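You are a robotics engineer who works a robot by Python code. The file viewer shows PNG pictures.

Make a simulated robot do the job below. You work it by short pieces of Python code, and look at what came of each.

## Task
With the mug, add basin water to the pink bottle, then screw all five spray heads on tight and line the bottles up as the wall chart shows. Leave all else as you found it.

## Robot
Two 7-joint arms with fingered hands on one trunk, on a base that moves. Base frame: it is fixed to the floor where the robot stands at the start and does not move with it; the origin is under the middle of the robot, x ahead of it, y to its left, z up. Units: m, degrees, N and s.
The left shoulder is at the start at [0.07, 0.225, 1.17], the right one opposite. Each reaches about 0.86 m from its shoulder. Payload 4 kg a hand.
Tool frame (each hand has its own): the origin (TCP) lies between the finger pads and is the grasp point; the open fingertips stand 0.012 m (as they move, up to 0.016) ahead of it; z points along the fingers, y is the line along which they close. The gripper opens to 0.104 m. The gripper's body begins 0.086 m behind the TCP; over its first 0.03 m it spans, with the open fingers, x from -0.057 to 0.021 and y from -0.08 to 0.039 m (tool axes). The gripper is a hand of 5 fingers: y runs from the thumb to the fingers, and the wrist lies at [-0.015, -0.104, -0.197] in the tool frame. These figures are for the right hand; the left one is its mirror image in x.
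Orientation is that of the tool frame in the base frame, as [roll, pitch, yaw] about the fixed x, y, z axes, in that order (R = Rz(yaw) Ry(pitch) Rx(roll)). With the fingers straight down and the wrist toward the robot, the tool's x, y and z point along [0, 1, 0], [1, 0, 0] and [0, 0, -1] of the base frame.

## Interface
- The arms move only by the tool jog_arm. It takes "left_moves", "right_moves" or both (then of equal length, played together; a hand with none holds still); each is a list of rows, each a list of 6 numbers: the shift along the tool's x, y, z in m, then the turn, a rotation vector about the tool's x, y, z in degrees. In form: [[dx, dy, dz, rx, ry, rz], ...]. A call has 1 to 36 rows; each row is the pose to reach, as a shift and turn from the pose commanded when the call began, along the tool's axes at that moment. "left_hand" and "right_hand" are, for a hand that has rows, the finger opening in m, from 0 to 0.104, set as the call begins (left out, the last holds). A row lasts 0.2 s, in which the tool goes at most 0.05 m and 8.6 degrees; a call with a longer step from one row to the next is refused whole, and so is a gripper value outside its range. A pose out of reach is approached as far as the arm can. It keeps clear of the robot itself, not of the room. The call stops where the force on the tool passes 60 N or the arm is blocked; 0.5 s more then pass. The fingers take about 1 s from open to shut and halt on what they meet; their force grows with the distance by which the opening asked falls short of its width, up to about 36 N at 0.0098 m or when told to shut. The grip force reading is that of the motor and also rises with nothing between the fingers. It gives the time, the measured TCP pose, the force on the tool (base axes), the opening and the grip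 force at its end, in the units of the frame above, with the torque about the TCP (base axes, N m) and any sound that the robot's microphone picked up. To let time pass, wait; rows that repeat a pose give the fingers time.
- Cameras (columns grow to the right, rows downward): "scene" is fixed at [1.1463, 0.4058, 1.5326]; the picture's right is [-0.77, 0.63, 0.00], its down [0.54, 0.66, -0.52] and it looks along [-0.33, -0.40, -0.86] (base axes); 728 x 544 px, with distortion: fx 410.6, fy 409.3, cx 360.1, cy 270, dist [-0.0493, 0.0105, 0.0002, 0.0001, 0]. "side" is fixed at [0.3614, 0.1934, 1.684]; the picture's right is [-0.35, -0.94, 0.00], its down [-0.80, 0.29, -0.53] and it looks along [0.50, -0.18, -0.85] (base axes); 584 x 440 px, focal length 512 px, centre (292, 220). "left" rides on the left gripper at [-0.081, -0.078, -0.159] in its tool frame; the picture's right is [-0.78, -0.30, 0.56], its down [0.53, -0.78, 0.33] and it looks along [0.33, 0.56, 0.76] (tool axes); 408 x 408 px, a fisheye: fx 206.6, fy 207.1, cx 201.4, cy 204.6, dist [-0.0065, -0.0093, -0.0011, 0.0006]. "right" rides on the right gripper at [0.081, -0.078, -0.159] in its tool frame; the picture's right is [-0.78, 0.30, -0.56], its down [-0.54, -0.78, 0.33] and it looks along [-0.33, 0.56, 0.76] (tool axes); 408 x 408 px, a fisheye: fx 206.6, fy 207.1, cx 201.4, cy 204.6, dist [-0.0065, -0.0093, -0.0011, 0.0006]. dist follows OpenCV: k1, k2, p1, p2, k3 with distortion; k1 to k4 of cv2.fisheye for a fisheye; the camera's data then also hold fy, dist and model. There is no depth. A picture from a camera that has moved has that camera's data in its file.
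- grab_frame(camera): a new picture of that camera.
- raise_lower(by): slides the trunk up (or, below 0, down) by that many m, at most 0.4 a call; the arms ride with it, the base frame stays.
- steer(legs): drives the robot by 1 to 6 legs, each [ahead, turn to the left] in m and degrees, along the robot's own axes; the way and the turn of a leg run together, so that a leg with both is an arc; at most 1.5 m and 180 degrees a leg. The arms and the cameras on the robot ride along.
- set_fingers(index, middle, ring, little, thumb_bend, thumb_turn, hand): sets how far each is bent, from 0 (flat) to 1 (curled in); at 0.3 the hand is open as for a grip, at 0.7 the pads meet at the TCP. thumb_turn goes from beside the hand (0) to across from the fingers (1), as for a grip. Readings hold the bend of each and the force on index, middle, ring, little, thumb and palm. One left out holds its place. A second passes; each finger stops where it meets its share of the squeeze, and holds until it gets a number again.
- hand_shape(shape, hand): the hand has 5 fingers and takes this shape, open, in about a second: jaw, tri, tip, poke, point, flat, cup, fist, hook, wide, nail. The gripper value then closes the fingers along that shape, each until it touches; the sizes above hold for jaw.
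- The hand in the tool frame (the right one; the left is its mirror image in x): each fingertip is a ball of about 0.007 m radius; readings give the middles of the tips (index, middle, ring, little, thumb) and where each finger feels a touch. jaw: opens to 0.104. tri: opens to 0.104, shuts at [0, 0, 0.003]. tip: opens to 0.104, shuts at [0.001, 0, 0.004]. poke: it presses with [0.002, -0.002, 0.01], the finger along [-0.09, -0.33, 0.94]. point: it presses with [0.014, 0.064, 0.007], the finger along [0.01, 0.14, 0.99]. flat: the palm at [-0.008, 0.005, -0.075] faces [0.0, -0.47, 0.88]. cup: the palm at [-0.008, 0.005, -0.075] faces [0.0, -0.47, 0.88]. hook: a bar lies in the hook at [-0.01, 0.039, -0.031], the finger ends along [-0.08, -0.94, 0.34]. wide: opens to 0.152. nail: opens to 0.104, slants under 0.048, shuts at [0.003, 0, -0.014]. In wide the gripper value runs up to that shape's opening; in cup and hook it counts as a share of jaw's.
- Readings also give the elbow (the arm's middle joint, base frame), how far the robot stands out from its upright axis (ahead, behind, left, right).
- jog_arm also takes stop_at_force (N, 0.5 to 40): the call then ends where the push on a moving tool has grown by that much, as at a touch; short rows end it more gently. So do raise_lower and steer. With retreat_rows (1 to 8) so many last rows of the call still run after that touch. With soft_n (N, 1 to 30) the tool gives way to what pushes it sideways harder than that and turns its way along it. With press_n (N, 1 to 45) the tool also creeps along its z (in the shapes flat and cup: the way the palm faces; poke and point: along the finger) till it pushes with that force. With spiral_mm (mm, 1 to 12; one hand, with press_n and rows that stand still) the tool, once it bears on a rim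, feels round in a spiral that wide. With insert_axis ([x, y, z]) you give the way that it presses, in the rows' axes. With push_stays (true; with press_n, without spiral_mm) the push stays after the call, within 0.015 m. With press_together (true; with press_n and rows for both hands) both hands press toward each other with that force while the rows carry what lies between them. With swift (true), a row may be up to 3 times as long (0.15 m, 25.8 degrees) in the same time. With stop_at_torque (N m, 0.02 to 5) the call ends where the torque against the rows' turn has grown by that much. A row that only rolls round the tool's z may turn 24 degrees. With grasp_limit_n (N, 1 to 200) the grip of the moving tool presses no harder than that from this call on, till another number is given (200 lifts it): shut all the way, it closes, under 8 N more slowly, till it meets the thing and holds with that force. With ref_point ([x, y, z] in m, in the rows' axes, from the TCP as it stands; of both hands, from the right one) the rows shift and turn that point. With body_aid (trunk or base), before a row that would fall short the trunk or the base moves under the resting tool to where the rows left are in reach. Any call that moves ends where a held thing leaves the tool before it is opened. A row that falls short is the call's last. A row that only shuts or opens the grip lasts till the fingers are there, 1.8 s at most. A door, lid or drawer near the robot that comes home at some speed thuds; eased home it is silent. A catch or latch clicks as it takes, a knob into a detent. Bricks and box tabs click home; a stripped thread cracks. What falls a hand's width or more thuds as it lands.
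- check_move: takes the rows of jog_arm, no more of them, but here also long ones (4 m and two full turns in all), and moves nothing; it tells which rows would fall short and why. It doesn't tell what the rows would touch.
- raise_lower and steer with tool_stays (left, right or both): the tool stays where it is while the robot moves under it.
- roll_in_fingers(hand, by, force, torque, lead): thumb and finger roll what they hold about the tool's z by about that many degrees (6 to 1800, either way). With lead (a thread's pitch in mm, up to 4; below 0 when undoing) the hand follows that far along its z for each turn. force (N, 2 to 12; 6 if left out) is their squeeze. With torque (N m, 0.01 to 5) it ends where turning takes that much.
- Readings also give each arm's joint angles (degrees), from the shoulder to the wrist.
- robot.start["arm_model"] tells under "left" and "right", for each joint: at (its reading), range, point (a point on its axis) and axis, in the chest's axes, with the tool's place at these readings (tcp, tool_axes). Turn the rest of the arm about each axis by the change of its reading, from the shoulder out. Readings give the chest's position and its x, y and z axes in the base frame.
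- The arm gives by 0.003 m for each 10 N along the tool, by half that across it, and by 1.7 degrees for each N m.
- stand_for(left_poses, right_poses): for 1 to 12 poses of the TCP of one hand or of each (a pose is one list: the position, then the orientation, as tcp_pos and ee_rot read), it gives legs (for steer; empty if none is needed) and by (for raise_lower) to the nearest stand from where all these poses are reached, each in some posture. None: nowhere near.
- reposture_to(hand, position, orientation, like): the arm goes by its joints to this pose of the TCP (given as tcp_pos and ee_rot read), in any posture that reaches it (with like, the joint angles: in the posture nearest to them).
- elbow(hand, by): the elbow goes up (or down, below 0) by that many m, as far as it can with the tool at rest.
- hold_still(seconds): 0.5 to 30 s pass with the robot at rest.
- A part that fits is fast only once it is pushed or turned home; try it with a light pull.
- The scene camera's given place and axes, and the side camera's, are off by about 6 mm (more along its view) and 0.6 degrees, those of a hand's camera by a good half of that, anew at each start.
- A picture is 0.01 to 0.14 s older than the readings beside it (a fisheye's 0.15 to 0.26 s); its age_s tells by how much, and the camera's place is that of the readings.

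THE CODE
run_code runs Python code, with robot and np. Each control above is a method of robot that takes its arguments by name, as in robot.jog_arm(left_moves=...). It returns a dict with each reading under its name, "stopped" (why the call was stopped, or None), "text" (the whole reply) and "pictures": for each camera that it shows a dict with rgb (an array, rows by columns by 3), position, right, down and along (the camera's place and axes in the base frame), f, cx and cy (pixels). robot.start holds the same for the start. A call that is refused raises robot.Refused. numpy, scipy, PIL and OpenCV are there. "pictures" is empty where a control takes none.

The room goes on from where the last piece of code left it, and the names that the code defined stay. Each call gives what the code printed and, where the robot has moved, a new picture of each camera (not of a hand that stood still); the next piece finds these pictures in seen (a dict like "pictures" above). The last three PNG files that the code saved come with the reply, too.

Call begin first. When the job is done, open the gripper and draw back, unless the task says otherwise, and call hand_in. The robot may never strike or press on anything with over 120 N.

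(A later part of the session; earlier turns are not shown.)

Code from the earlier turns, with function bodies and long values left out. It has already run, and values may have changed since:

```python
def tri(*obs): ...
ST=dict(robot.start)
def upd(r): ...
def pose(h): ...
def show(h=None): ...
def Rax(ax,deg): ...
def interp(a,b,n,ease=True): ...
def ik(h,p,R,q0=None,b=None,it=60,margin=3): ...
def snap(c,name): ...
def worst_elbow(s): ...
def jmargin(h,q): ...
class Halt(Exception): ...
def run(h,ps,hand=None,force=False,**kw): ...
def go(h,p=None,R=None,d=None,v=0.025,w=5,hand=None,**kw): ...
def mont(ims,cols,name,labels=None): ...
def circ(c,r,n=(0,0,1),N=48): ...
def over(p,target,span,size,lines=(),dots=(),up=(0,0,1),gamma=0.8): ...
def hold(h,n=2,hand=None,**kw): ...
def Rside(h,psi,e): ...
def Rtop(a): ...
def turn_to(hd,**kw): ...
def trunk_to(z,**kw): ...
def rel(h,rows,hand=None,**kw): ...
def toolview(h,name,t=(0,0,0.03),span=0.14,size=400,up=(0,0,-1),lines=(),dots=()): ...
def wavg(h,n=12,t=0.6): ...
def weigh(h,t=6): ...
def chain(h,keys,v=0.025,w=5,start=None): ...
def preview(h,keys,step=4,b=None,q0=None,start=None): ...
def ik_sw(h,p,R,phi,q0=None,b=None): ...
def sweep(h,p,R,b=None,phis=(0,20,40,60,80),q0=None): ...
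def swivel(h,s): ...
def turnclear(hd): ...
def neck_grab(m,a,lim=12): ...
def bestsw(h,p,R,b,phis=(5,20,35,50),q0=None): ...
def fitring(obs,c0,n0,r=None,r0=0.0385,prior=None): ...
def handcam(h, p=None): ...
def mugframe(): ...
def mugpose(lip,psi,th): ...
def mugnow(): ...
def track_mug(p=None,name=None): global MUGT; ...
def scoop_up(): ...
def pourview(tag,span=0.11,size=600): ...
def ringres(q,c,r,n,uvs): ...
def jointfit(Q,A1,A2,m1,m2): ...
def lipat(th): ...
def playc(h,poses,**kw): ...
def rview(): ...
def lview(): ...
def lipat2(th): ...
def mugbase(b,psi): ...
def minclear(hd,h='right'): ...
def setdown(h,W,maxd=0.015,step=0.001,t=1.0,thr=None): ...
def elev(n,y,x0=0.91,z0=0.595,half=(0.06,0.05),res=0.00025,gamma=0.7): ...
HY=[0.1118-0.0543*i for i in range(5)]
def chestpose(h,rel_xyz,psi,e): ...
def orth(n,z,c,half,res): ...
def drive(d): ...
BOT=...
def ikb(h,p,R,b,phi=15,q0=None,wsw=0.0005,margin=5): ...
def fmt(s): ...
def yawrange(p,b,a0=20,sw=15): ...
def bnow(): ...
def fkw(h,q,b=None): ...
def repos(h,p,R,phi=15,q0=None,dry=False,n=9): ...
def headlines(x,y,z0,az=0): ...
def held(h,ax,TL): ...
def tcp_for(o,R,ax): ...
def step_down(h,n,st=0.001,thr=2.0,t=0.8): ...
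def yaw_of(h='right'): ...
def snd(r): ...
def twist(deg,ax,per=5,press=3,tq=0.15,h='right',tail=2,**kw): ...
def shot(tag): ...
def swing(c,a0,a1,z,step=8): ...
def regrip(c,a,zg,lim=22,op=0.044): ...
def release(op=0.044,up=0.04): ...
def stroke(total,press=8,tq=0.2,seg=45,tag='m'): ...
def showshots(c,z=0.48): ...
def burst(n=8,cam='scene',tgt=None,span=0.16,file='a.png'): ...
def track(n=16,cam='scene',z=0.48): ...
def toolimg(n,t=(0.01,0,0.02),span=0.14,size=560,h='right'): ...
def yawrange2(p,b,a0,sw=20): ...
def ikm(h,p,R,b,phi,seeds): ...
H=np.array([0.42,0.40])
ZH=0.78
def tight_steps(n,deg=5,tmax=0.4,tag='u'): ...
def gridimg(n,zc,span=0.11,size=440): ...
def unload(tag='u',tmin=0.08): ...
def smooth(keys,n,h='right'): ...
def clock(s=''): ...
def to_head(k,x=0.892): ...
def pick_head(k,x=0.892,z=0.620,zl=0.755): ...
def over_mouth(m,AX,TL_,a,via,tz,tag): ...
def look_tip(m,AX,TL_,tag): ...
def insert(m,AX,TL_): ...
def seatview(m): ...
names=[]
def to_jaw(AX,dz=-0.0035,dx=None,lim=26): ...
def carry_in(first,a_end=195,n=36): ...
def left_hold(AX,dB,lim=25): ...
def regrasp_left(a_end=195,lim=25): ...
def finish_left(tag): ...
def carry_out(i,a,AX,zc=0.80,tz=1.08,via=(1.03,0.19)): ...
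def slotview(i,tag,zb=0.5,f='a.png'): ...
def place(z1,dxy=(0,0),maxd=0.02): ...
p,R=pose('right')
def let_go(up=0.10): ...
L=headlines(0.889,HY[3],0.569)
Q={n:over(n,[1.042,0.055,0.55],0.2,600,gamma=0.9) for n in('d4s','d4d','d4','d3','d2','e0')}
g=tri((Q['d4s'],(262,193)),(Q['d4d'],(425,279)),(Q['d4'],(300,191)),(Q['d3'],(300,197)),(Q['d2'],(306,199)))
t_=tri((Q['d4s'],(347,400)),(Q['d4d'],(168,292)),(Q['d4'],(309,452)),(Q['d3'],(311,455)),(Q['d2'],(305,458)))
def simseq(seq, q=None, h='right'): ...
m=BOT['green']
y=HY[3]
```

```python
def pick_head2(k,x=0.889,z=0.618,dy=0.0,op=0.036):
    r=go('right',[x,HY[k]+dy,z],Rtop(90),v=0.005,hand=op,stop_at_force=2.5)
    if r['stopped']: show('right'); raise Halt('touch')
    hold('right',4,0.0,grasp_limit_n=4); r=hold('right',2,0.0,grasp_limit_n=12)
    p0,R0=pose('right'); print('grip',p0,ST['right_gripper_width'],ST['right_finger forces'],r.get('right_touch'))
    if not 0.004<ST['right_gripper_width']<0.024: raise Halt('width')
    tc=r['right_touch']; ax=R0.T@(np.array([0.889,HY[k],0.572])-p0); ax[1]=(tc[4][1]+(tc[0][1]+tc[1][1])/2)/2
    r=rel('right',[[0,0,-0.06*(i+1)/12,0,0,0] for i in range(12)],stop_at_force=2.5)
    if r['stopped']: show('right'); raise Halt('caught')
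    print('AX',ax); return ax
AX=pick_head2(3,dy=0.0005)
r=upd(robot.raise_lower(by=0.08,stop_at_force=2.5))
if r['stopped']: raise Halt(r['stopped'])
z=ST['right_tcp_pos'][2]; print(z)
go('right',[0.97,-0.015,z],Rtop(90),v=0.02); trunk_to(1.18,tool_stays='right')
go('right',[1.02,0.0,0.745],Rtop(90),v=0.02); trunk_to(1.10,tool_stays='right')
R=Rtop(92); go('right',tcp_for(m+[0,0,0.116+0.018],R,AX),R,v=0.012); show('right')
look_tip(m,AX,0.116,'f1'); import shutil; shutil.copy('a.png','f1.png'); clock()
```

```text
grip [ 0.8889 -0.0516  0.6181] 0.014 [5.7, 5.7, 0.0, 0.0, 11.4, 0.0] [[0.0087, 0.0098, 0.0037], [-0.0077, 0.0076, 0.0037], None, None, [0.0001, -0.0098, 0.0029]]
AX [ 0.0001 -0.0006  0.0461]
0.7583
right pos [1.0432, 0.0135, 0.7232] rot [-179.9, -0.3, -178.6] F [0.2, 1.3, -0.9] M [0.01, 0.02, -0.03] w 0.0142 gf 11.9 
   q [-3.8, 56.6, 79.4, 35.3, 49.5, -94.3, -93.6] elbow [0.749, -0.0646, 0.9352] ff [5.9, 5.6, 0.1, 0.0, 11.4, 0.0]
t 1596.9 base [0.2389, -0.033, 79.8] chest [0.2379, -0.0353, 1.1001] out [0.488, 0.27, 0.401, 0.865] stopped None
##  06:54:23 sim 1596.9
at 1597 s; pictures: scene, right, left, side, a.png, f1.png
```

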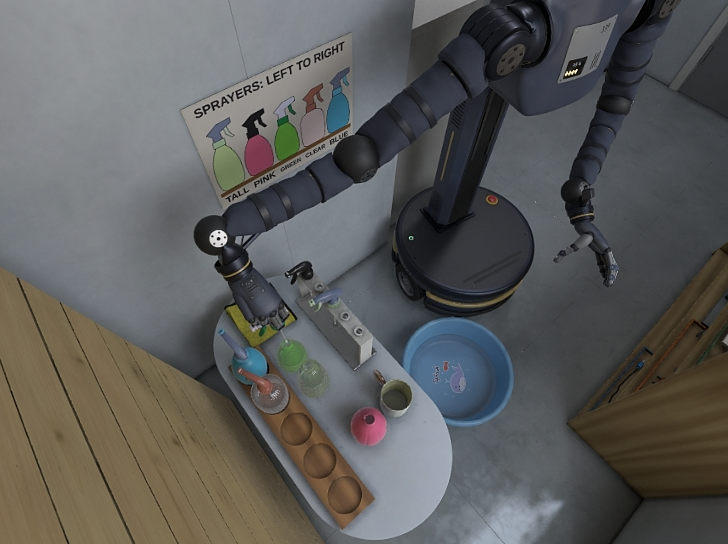

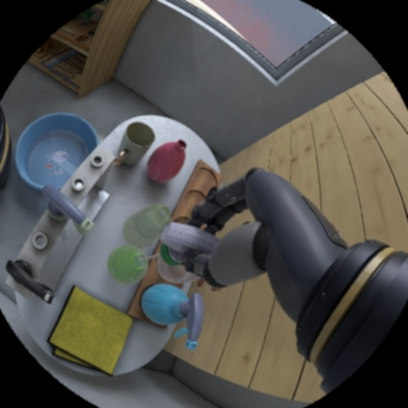

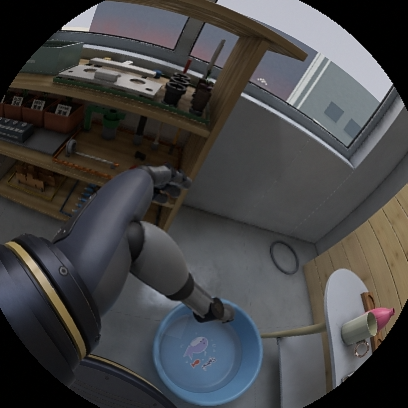

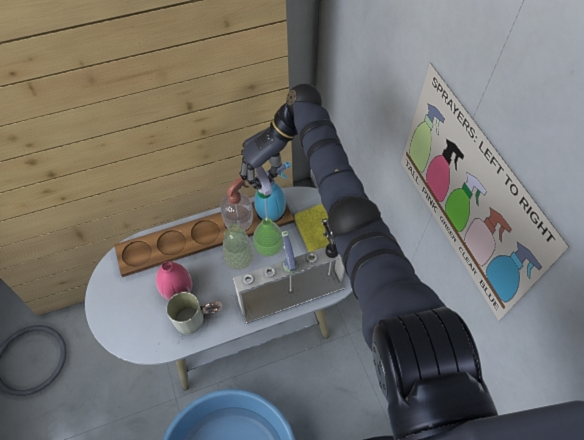

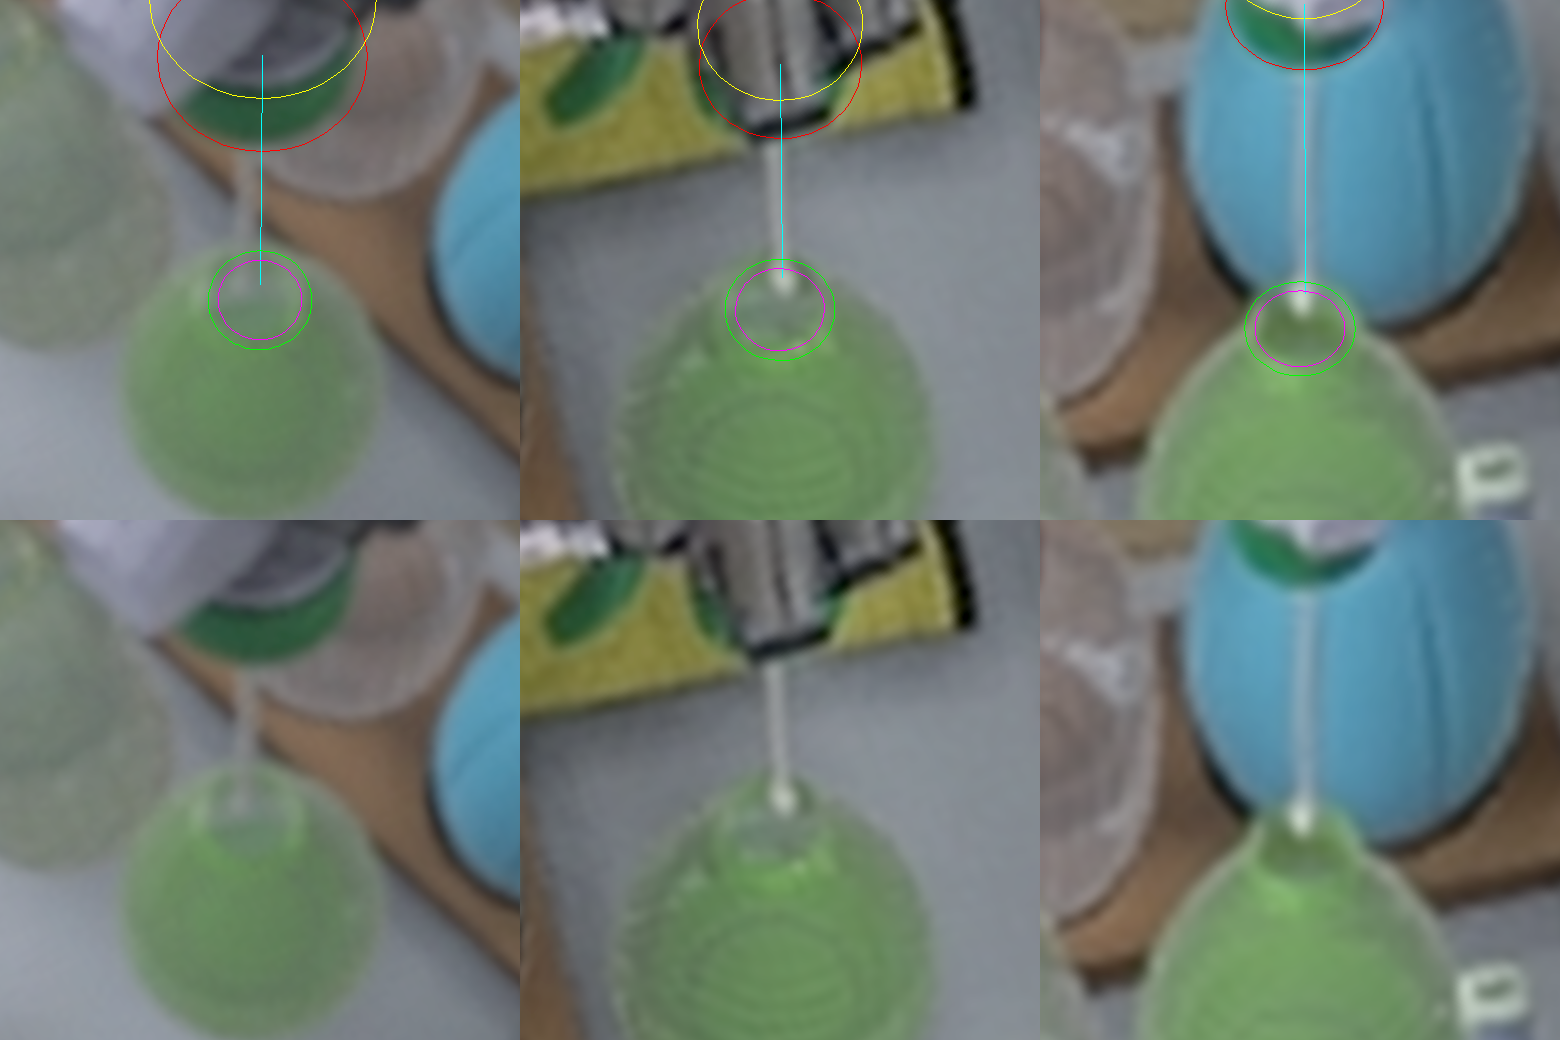

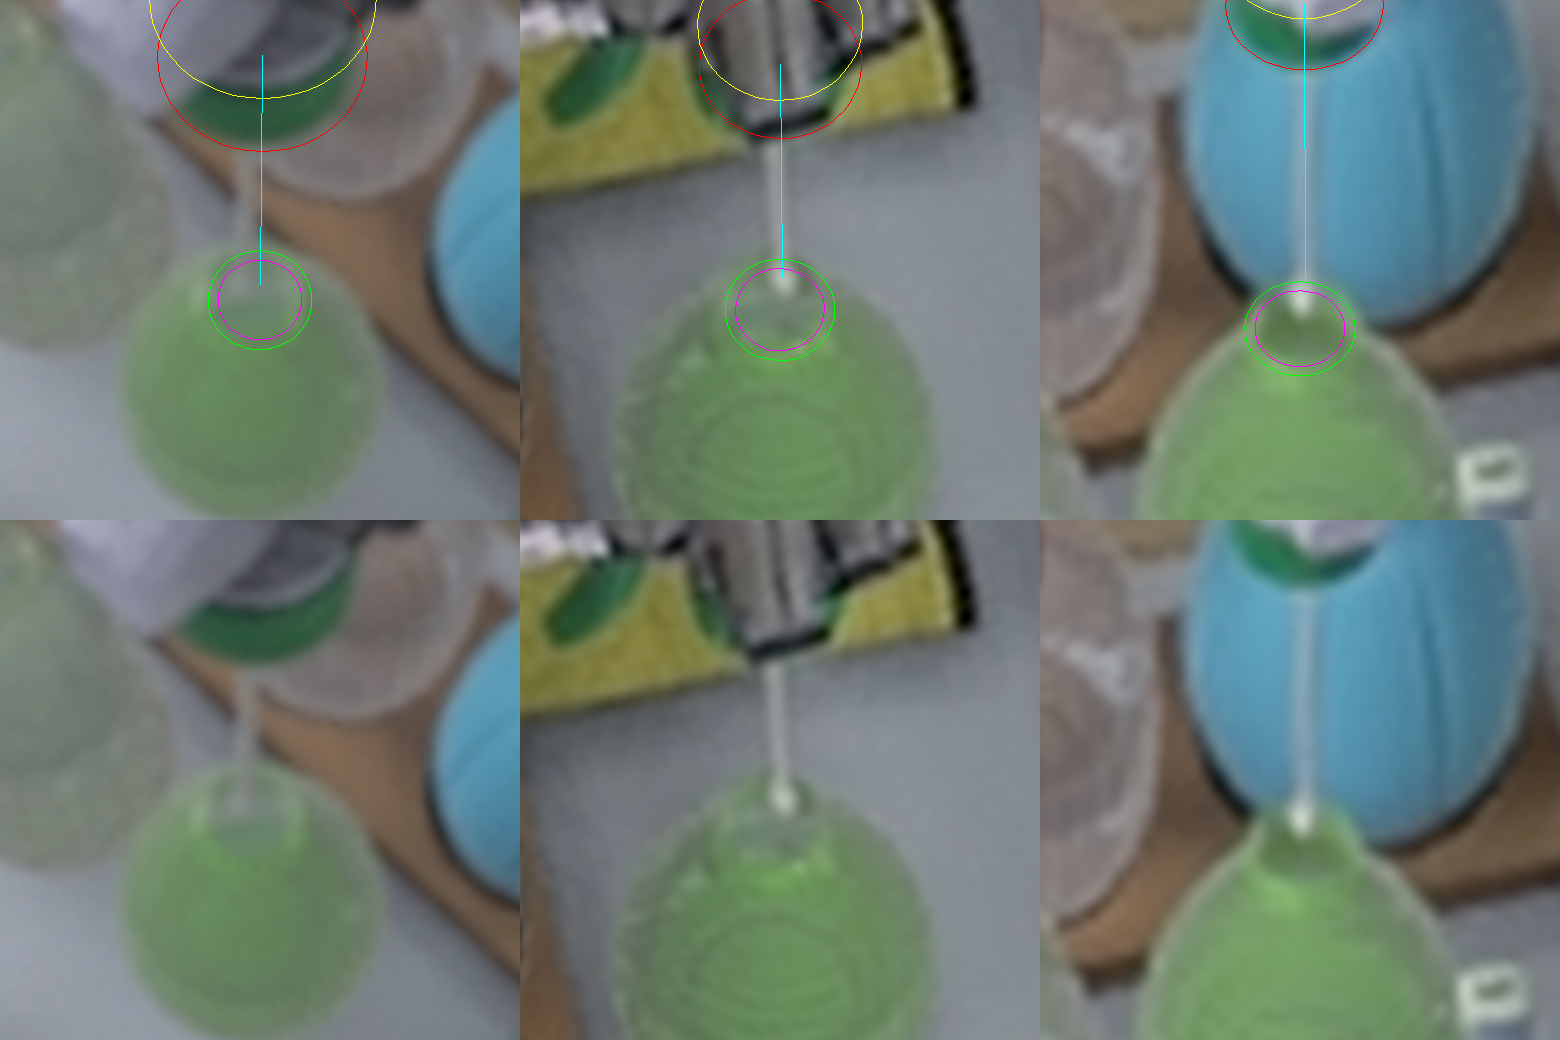

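```python
def depth(m,AX): p,R=pose('right'); return (p+R@AX)[2]-m[2]
def seat(m,AX,tag):
    global names
    r=upd(robot.raise_lower(by=-float(depth(m,AX)-0.005),stop_at_force=2))
    if r['stopped']: show('right'); raise Halt('tube touch '+r['stopped'])
    names=[]; shot(tag+'0')
    hold('right',8,press_n=2.5); print('depth %.4f'%depth(m,AX),ST['right_mean force'])
    twist(20,AX,per=4,press=3,tq=0.15); twist(-20,AX,per=4,press=3,tq=None); print('depth %.4f'%depth(m,AX)); shot(tag+'1')
    mont([over(n+s,m+[0,0,0.0],0.13,440)['img'] for n in names for s in('','d','s')],3,tag+'.png')
seat(m,AX,'g'); clock()
```

```text
right pos [1.0431, 0.0143, 0.5964] rot [-179.8, -0.2, -178.1] F [-1.0, 0.8, 0.4] M [0.01, 0.02, 0.01] w 0.012 gf 11.7 
   q [-3.6, 56.9, 79.4, 35.3, 49.3, -94.8, -93.8] elbow [0.7519, -0.064, 0.8069] ff [6.1, 5.7, 0.0, 0.0, 12.0, 0.0]
t 1609.1 base [0.2389, -0.033, 79.8] chest [0.2373, -0.0344, 0.97] out [0.488, 0.27, 0.402, 0.866] stopped the force on the tool changed by as much as was asked; the commanded pose is now the measured one
Traceback (most recent call last):
  File "code166", line 11, in <module>
    seat(m,AX,'g'); clock()
    ~~~~^^^^^^^^^^
  File "code166", line 6, in seat
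    if r['stopped']: show('right'); raise Halt('tube touch '+r['stopped'])
                                    ^^^^^^^^^^^^^^^^^^^^^^^^^^^^^^^^^^^^^^
Halt: tube touch the force on the tool changed by as much as was asked; the commanded pose is now the measured one
at 1609 s; pictures: scene, right, left, side
```

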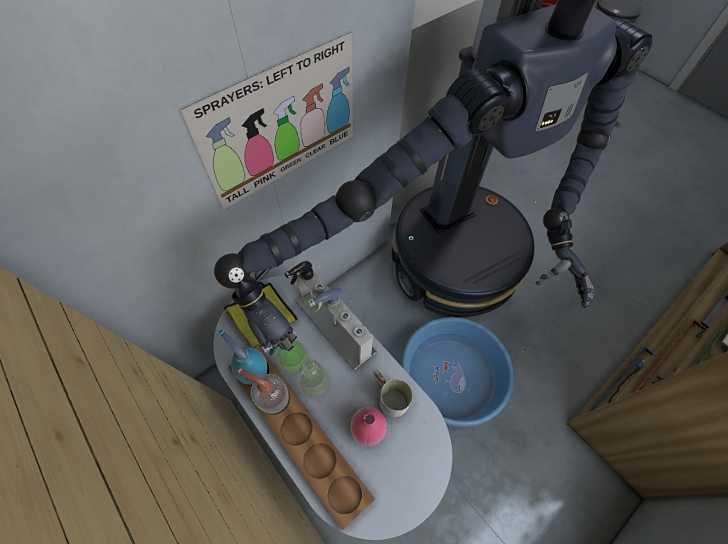

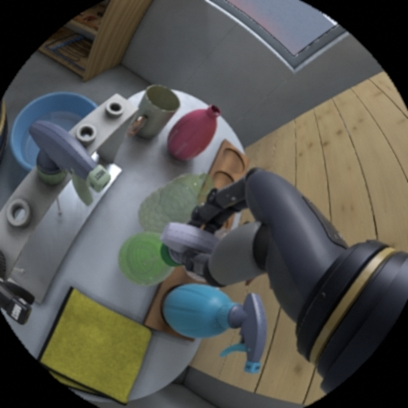

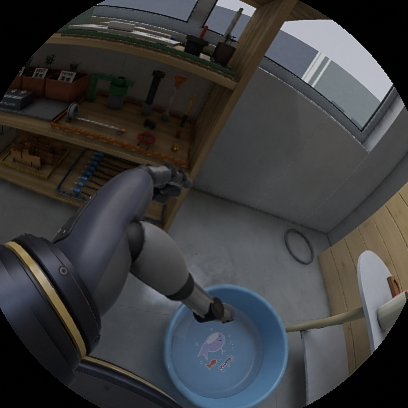

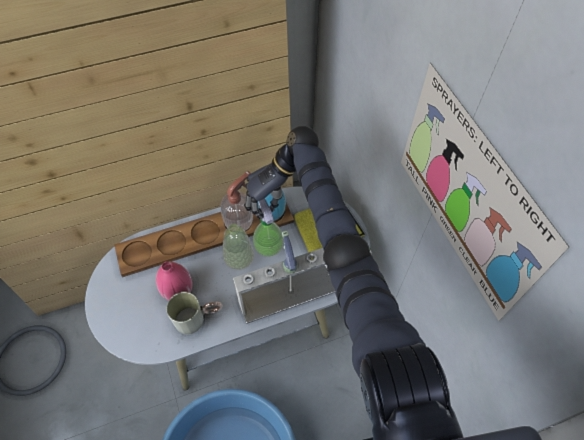

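```python
def seat2(m,AX,tag):
    global names
    names=[]; shot(tag+'0'); print('depth %.4f'%depth(m,AX))
    hold('right',6,press_n=2.5); print('depth %.4f'%depth(m,AX),ST['right_mean force'])
    twist(20,AX,per=4,press=3,tq=0.15); twist(-20,AX,per=4,press=3,tq=None); print('depth %.4f'%depth(m,AX)); shot(tag+'1')
    mont([over(n+s,m+[0,0,0.0],0.13,440)['img'] for n in names for s in('','d','s')],3,tag+'.png')
seat2(m,AX,'g'); clock()
```

```text
depth 0.0057
depth 0.0053 [-0.22, -0.41, 1.67]
yaw 72.0 axis [1.0435 0.0133 0.5458] F [0.17, -0.08, -0.36] M [-0.01, 0.0, 0.01] w 0.0131 [6.5, 5.6, 0.0, 0.1, 12.2, 0.0] q [-4, 47, 83, 53, 45, -89, -73] {}
yaw 91.7 axis [1.0437 0.0132 0.5403] F [0.15, -1.02, 2.62] M [0.0, -0.03, -0.01] w 0.0137 [6.7, 5.3, 0.0, 0.0, 12.7, 0.0] q [-4, 57, 79, 33, 50, -93, -95] {}
depth -0.0043
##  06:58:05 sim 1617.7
at 1618 s; pictures: scene, right, side, g.png
```

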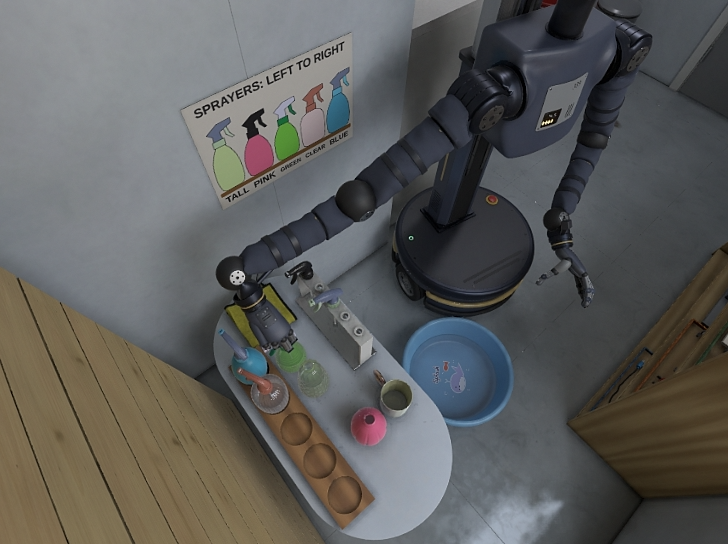

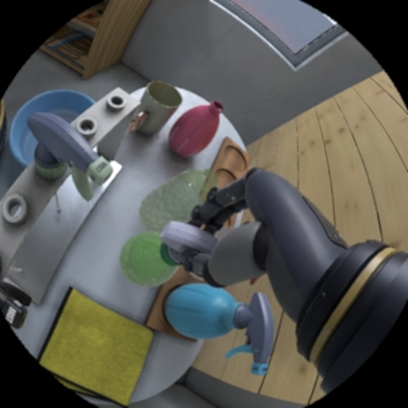

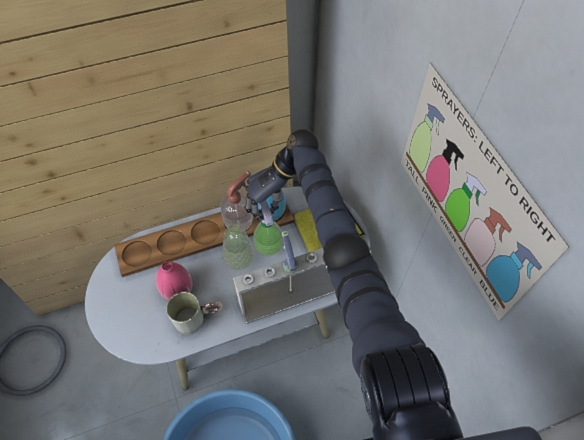

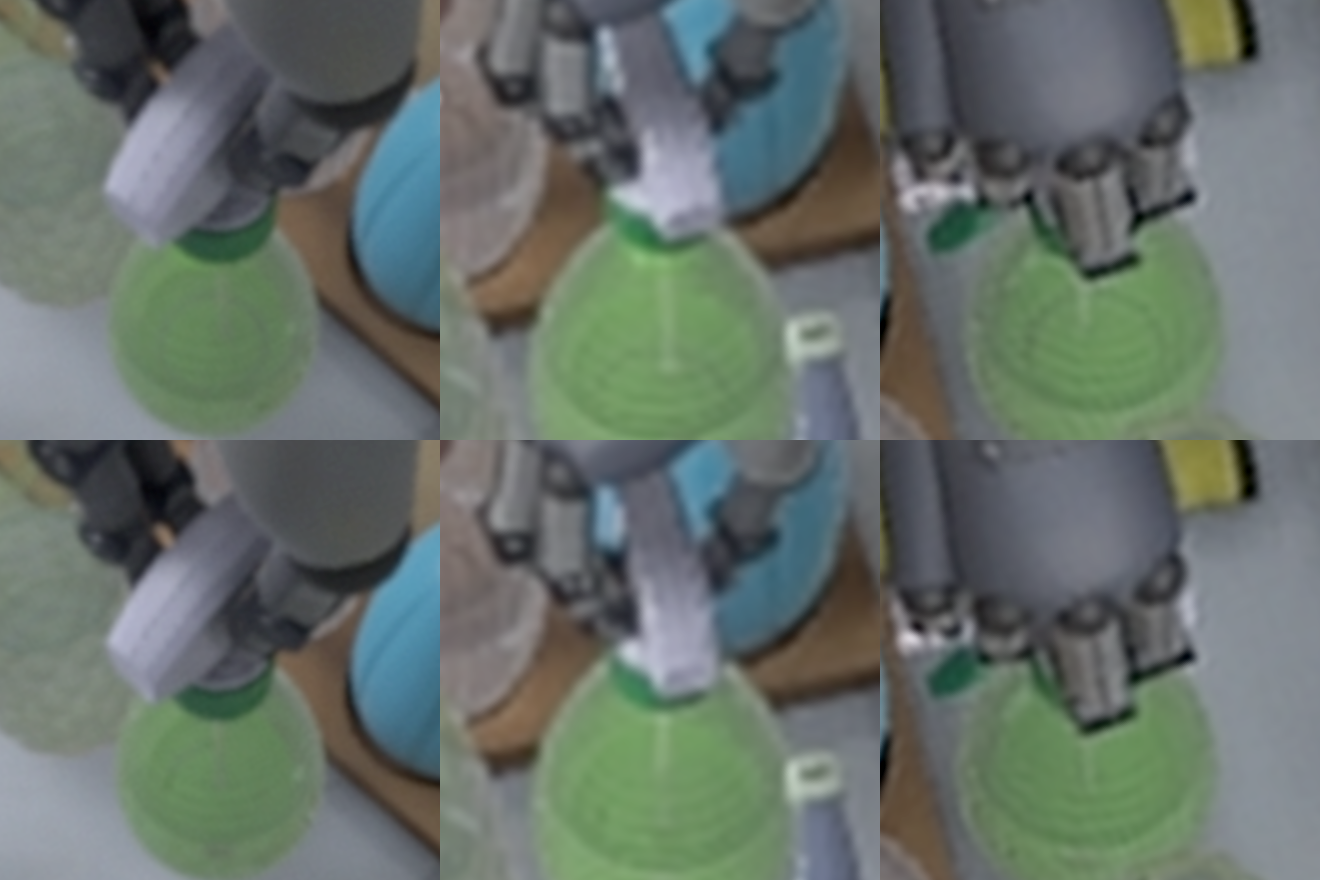

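```python
def first_stroke(total,AX):
    hold('right',2,0.0,grasp_limit_n=20); hold('right',3,press_n=8)
    for d in (total/2,total/2):
        r=twist(d,AX,per=6,press=8,tq=0.2,tail=1)
        if r['stopped']: raise Halt('torque')
def lift_test():
    rel('right',[[0,0,-0.002*(i+1),0,0,0] for i in range(5)]); f=weigh('right',0.5); print('lift',f,ST['right_tcp_pos'])
    if f[2]>-2: raise Halt('not carried')
    return f
def swing_back(c,a1,AX):
    p,R=pose('right'); a0=yaw_of(); o=p+R@np.array([AX[0],AX[1],0]); n=int(np.ceil(abs(a1-a0)/7.5)); ps=[]
    for i in range(1,n+1):
        R=Rtop(a0+(a1-a0)*i/n); t=min(1,i/6); oo=o+(np.r_[c,o[2]]-o)*t; ps.append((oo-R@np.array([AX[0],AX[1],0]),R))
    run('right',ps[:n//2]); run('right',ps[n//2:])
    rel('right',[[0,0,0.001*(i+1),0,0,0] for i in range(3)]); setdown('right',4,maxd=0.015,step=0.0015,thr=-0.8,t=0.5)
def more_stroke(total,AX,press=12):
    hold('right',3,press_n=press)
    for d in (total/3,)*3:
        r=twist(d,AX,per=6,press=press,tq=0.2,tail=1)
        if r['stopped']: return r
first_stroke(176,AX); lift_test(); clock()
CG=np.array([1.041,-0.008]); swing_back(CG,88,AX)
names=[]; shot('h0'); more_stroke(172,AX); shot('h1'); clock()
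mont([over(n+s,[CG[0],CG[1]+0.03,0.52],0.26,520)['img'] for n in names for s in('','d','s')],3,'h.png')
```

```text
yaw 4.2 axis [1.0447 0.0134 0.5389] F [2.3, -0.4, 7.2] M [0.0, -0.01, 0.06] w 0.0125 [10.9, 10.5, 0.1, 0.0, 20.2, 0.0] q [7, 27, 80, 83, 1, -74, -6] {}
yaw -84.1 axis [1.0431 0.0123 0.5386] F [0.6, -0.5, 7.2] M [0.02, -0.02, 0.03] w 0.013 [11.2, 9.1, 0.0, 0.0, 20.0, 0.0] q [34, 37, 74, 53, -61, -92, 83] {}
lift [ 0.07  0.12 -3.45] [1.0433, 0.0133, 0.5888]
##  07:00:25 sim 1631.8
down after 1 [-0.47 -0.54  2.32] [1.0403, -0.0093, 0.5848]
yaw 30.8 axis [ 1.0419 -0.0091  0.5386] F [-0.2, -1.5, 8.5] M [-0.02, 0.01, 0.06] w 0.0123 [9.6, 10.0, 0.0, 0.1, 20.8, 0.0] q [-3, 32, 85, 76, 27, -77, -34] {}
yaw -26.6 axis [ 1.041  -0.0107  0.5374] F [-0.2, -2.1, 8.6] M [0.0, -0.01, 0.02] w 0.0124 [10.2, 10.5, 0.0, 0.0, 20.3, 0.1] q [14, 26, 79, 82, -24, -76, 23] {}
yaw -83.8 axis [ 1.0412 -0.0108  0.5367] F [-0.5, -1.5, 8.0] M [-0.07, -0.01, 0.06] w 0.012 [11.1, 9.8, 0.0, 0.1, 19.9, 0.0] q [31, 37, 76, 55, -59, -92, 80] {}
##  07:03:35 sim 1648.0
at 1648 s; pictures: scene, right, side, h.png
```

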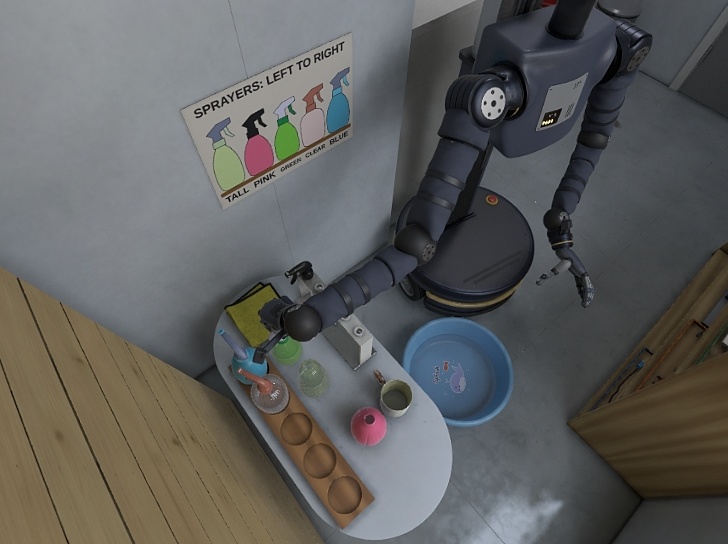

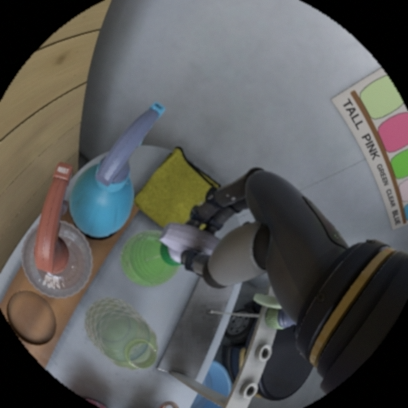

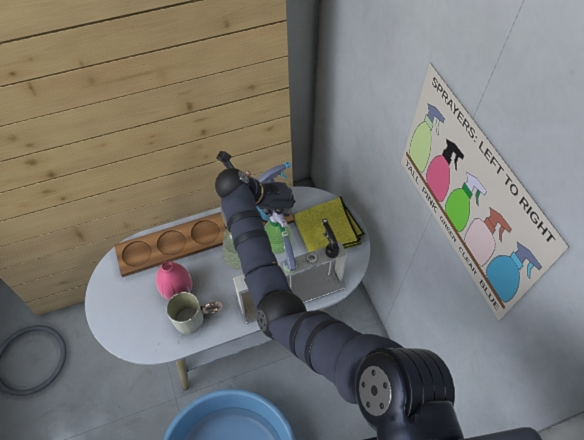

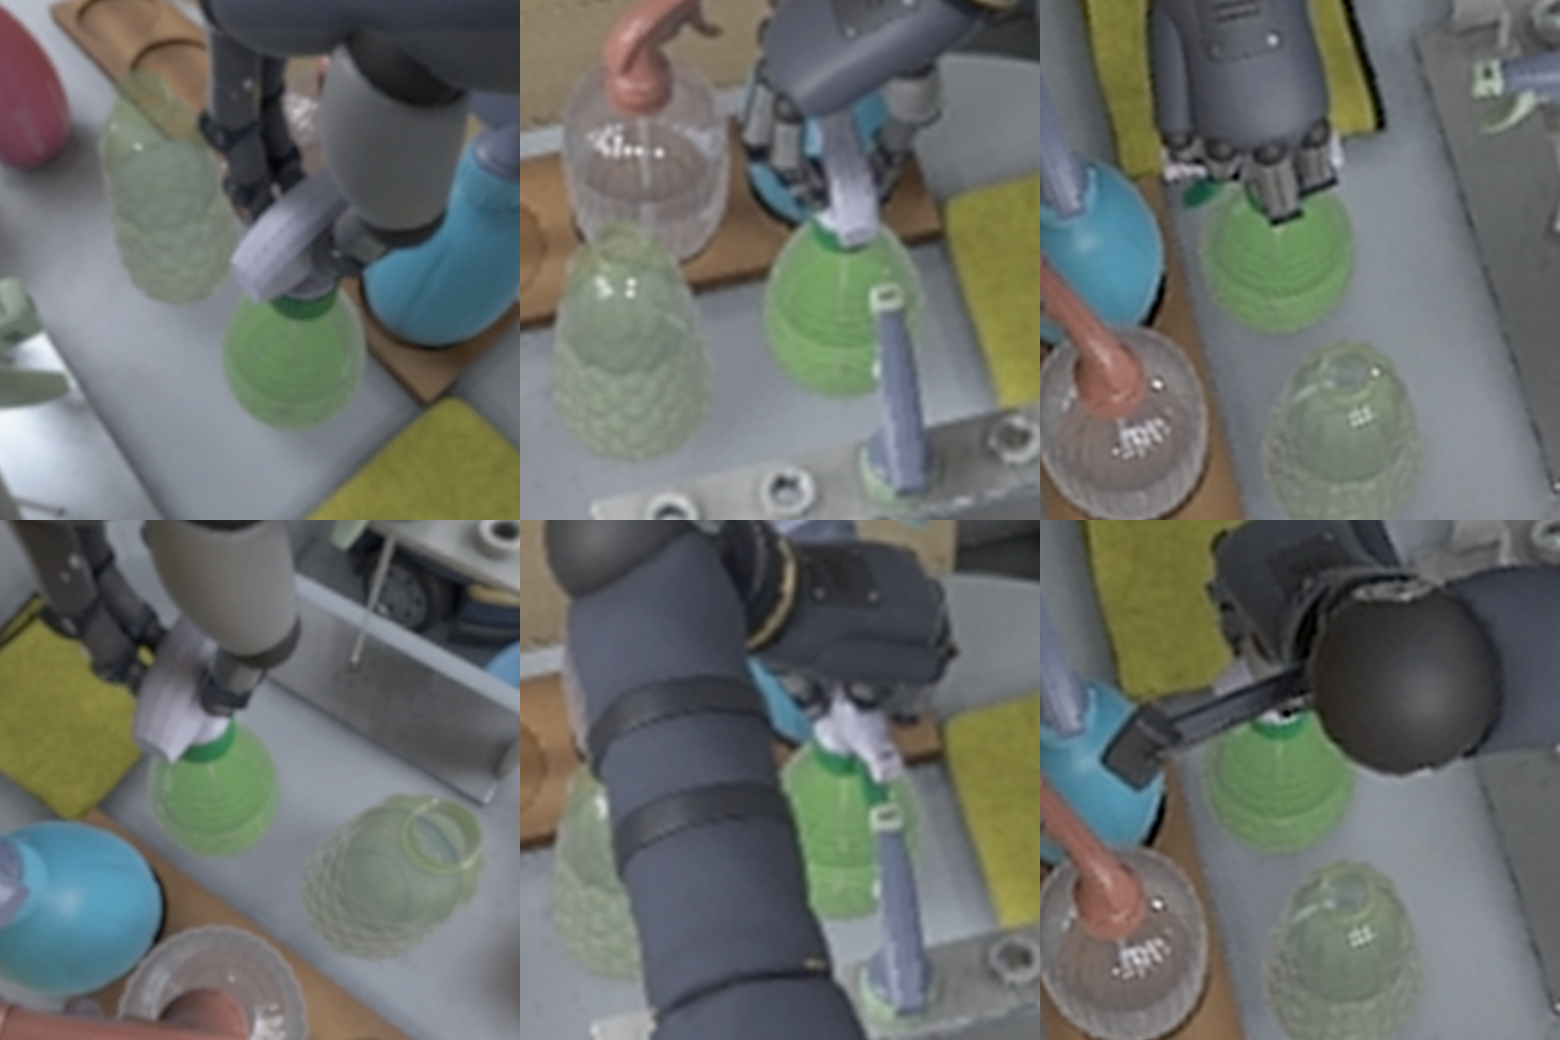

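```python
lift_test(); swing_back(CG,88,AX)
hold('right',3,press_n=12)
for d in (45,40): r=twist(d,AX,per=6,press=12,tq=0.2,tail=1)
rel('right',[[0,0,-0.001,0,0,0],[0,0,-0.002,0,0,0]]); snap('right','i0')
AXJ=to_jaw(AX,dz=-0.001); snap('right','i1'); AX=AXJ
zt=ST['right_tcp_pos'][2]; print('table z',zt)
lift_test(); print(ST['right_finger forces']); snap('right','i2')
carry_in([([1.0,0.17,0.81],Rtop(20)),([0.80,0.37,0.80],Rtop(60))],n=52); print(weigh('right',0.5))
snap('left','i3l'); snap('scene','i3s'); snap('right','i3')
mont([toolimg(n,size=500)['rgb'] for n in('i0','i1','i3')]+[over(n,[H[0],H[1],ZH-0.08],0.26,500,[circ([H[0],H[1],ZH-0.115],0.04)])['img'] for n in('i3l','i3s')],3,'i.png'); clock()
```

```text
lift [-0.07 -0.06 -3.61] [1.0418, -0.0107, 0.5842]
down after 1 [0.67 0.05 3.88] [1.0406, -0.0076, 0.5839]
yaw 43.1 axis [ 1.0397 -0.0069  0.5356] F [0.6, 0.9, 9.0] M [0.0, 0.02, 0.04] w 0.0128 [11.3, 10.1, 0.1, 0.1, 20.7, 0.0] q [-7, 36, 85, 71, 37, -79, -45] {}
yaw 3.1 axis [ 1.0407 -0.0085  0.5361] F [2.0, 0.6, 7.5] M [0.03, 0.01, 0.05] w 0.0125 [11.6, 10.0, 0.0, 0.0, 20.5, 0.0] q [2, 27, 81, 83, 5, -74, -4] {}
grip 0.01 [14.6, 6.3, 2.8, 0.0, 23.7, 0.1] [[0.0041, 0.0101, 0.004], [-0.0091, 0.0081, 0.0052], [-0.0261, 0.0045, -0.0004], None, [0.0015, -0.0099, 0.0031]] [1.0412, -0.0072, 0.5764] [-0.9, 0.1, 0.9]
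table z 0.5764
lift [ 0.19 -0.29 -3.75] [1.0408, -0.008, 0.585]
[14.4, 6.4, 2.5, 0.1, 23.6, 0.1]
[-0.18 -0.45 -3.59]
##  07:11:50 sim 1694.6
at 1695 s; pictures: scene, right, left, side, i.png
```

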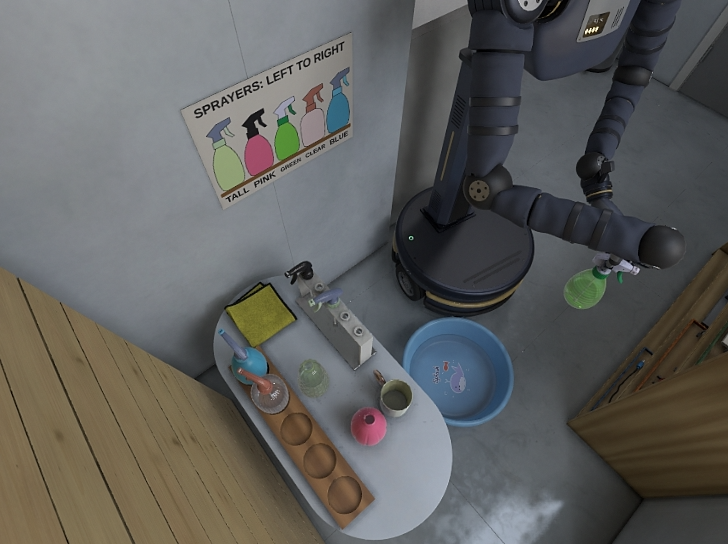

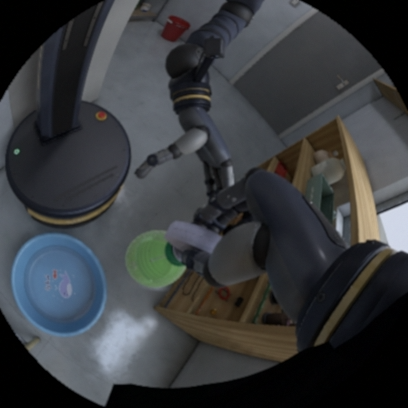

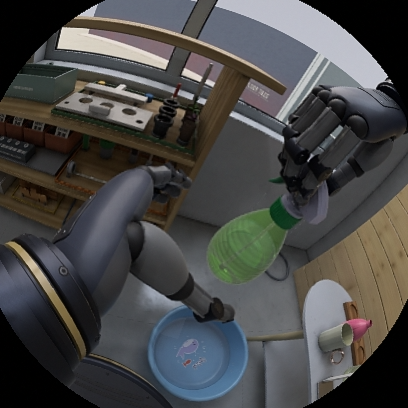

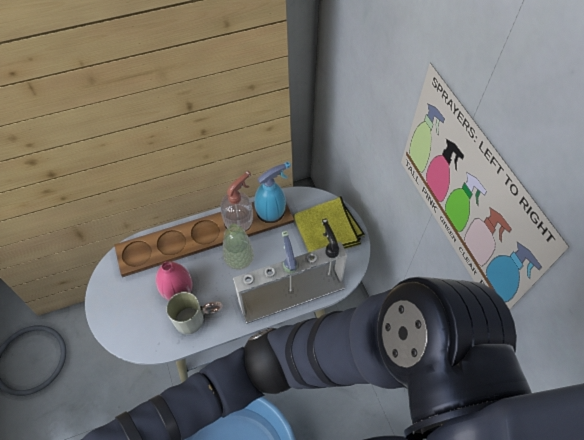

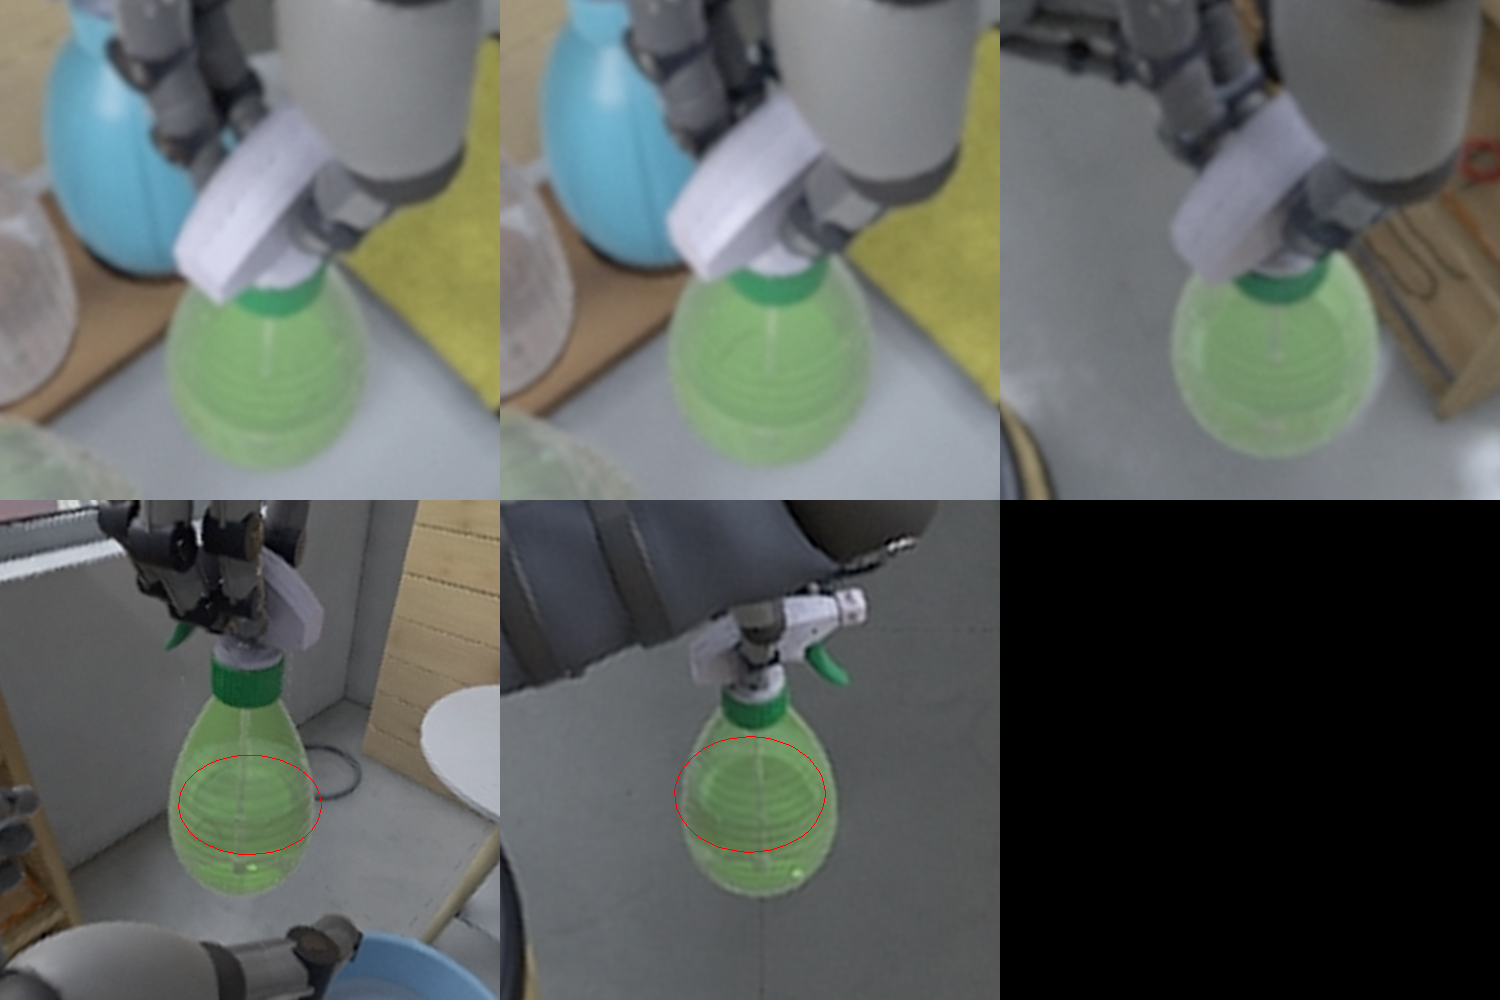

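```python
left_hold(np.array([-0.003,0,0]),0.121); snap('left','j0l')
TL=[]; hold('right',1,0.0,grasp_limit_n=30)
r=twist(105,AX,per=3,press=None,tq=0.3,tail=0); snap('left','j1l')
if not r['stopped']:
    regrasp_left(); r=twist(105,AX,per=3,press=None,tq=0.3,tail=0); snap('left','j1l')
if r['stopped']:
    hold('right',2,0.0,grasp_limit_n=36); tight_steps(20,deg=3,tmax=0.95,tag='j')
sel=[('j0l',''),('j1l','')]+[(t[3],'%.0f %.2f'%(t[0],(t[1]-t[2])/2)) for t in TL[-10:]]
mont([gridimg(t[0],ZH-0.04,0.15,440) for t in sel],4,'j.png',labels=[t[0]+' '+t[1] for t in sel]); clock()
```

```text
left 0.0668 [18.4, 11.8, 2.2, 1.0, 33.0, 0.0] [[-0.0055, 0.0276, 0.0018], [0.0105, 0.0286, 0.0045], [0.0269, 0.0266, -0.0004], [0.0403, 0.0192, -0.0115], [-0.0009, -0.0458, -0.0275]] [0.72, -0.38, 0.24] [-0.78, 0.77, -2.83]
STOPPED stopped in row 9 (right hand): the torque grew by the amount asked; the commanded pose is now the measured one
yaw 172.7 axis [0.4215 0.3991 0.7346] F [-0.6, 0.7, -4.5] M [-0.02, -0.02, 0.3] w 0.0095 [15.7, 8.3, 4.5, 1.9, 29.0, 0.1] q [21, 17, -21, 95, 58, -93, -63] {}
yaw 169.4 Mz R 0.39 L -0.39 FR [0.0, 0.6, -3.4] wR 0.0073 [15.2, 9.8, 5.1, 3.6, 35.0] wL 0.0757 [19.9, 11.6, 2.8, 1.1, 35.7] {}
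yaw 166.8 Mz R 0.43 L -0.43 FR [0.7, 1.8, -4.1] wR 0.0074 [15.3, 9.4, 5.0, 4.9, 35.7] wL 0.0759 [20.4, 11.2, 2.7, 1.0, 35.0] {}
yaw 163.5 Mz R 0.43 L -0.43 FR [0.9, 0.8, -2.9] wR 0.0074 [15.7, 9.2, 4.9, 5.2, 35.7] wL 0.0759 [20.1, 12.5, 2.7, 0.9, 36.0] {}
yaw 160.9 Mz R 0.50 L -0.49 FR [1.1, 1.7, -2.9] wR 0.008 [15.5, 9.1, 5.5, 4.7, 35.1] wL 0.0759 [20.0, 12.7, 2.7, 0.9, 36.2] {}
yaw 157.7 Mz R 0.57 L -0.52 FR [1.8, 1.3, -3.3] wR 0.0069 [17.4, 8.9, 5.9, 5.8, 37.8] wL 0.0759 [20.4, 12.8, 2.8, 1.1, 36.4] {}
yaw 155.3 Mz R 0.67 L -0.67 FR [2.4, 1.1, -2.4] wR 0.0071 [13.6, 9.8, 6.4, 7.0, 37.6] wL 0.0759 [20.6, 12.5, 2.7, 1.3, 36.2] {}
yaw 152.3 Mz R 0.80 L -0.80 FR [1.5, 2.1, -3.6] wR 0.0075 [12.7, 10.0, 7.1, 7.8, 38.9] wL 0.0759 [21.2, 12.5, 2.9, 1.3, 37.0] {}
yaw 149.7 Mz R 0.92 L -1.01 FR [2.2, 3.0, -2.8] wR 0.0075 [11.7, 10.1, 7.6, 9.0, 40.4] wL 0.0759 [21.6, 12.6, 2.0, 1.0, 36.7] {}
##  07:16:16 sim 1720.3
at 1720 s; pictures: scene, right, left, side, j.png
```

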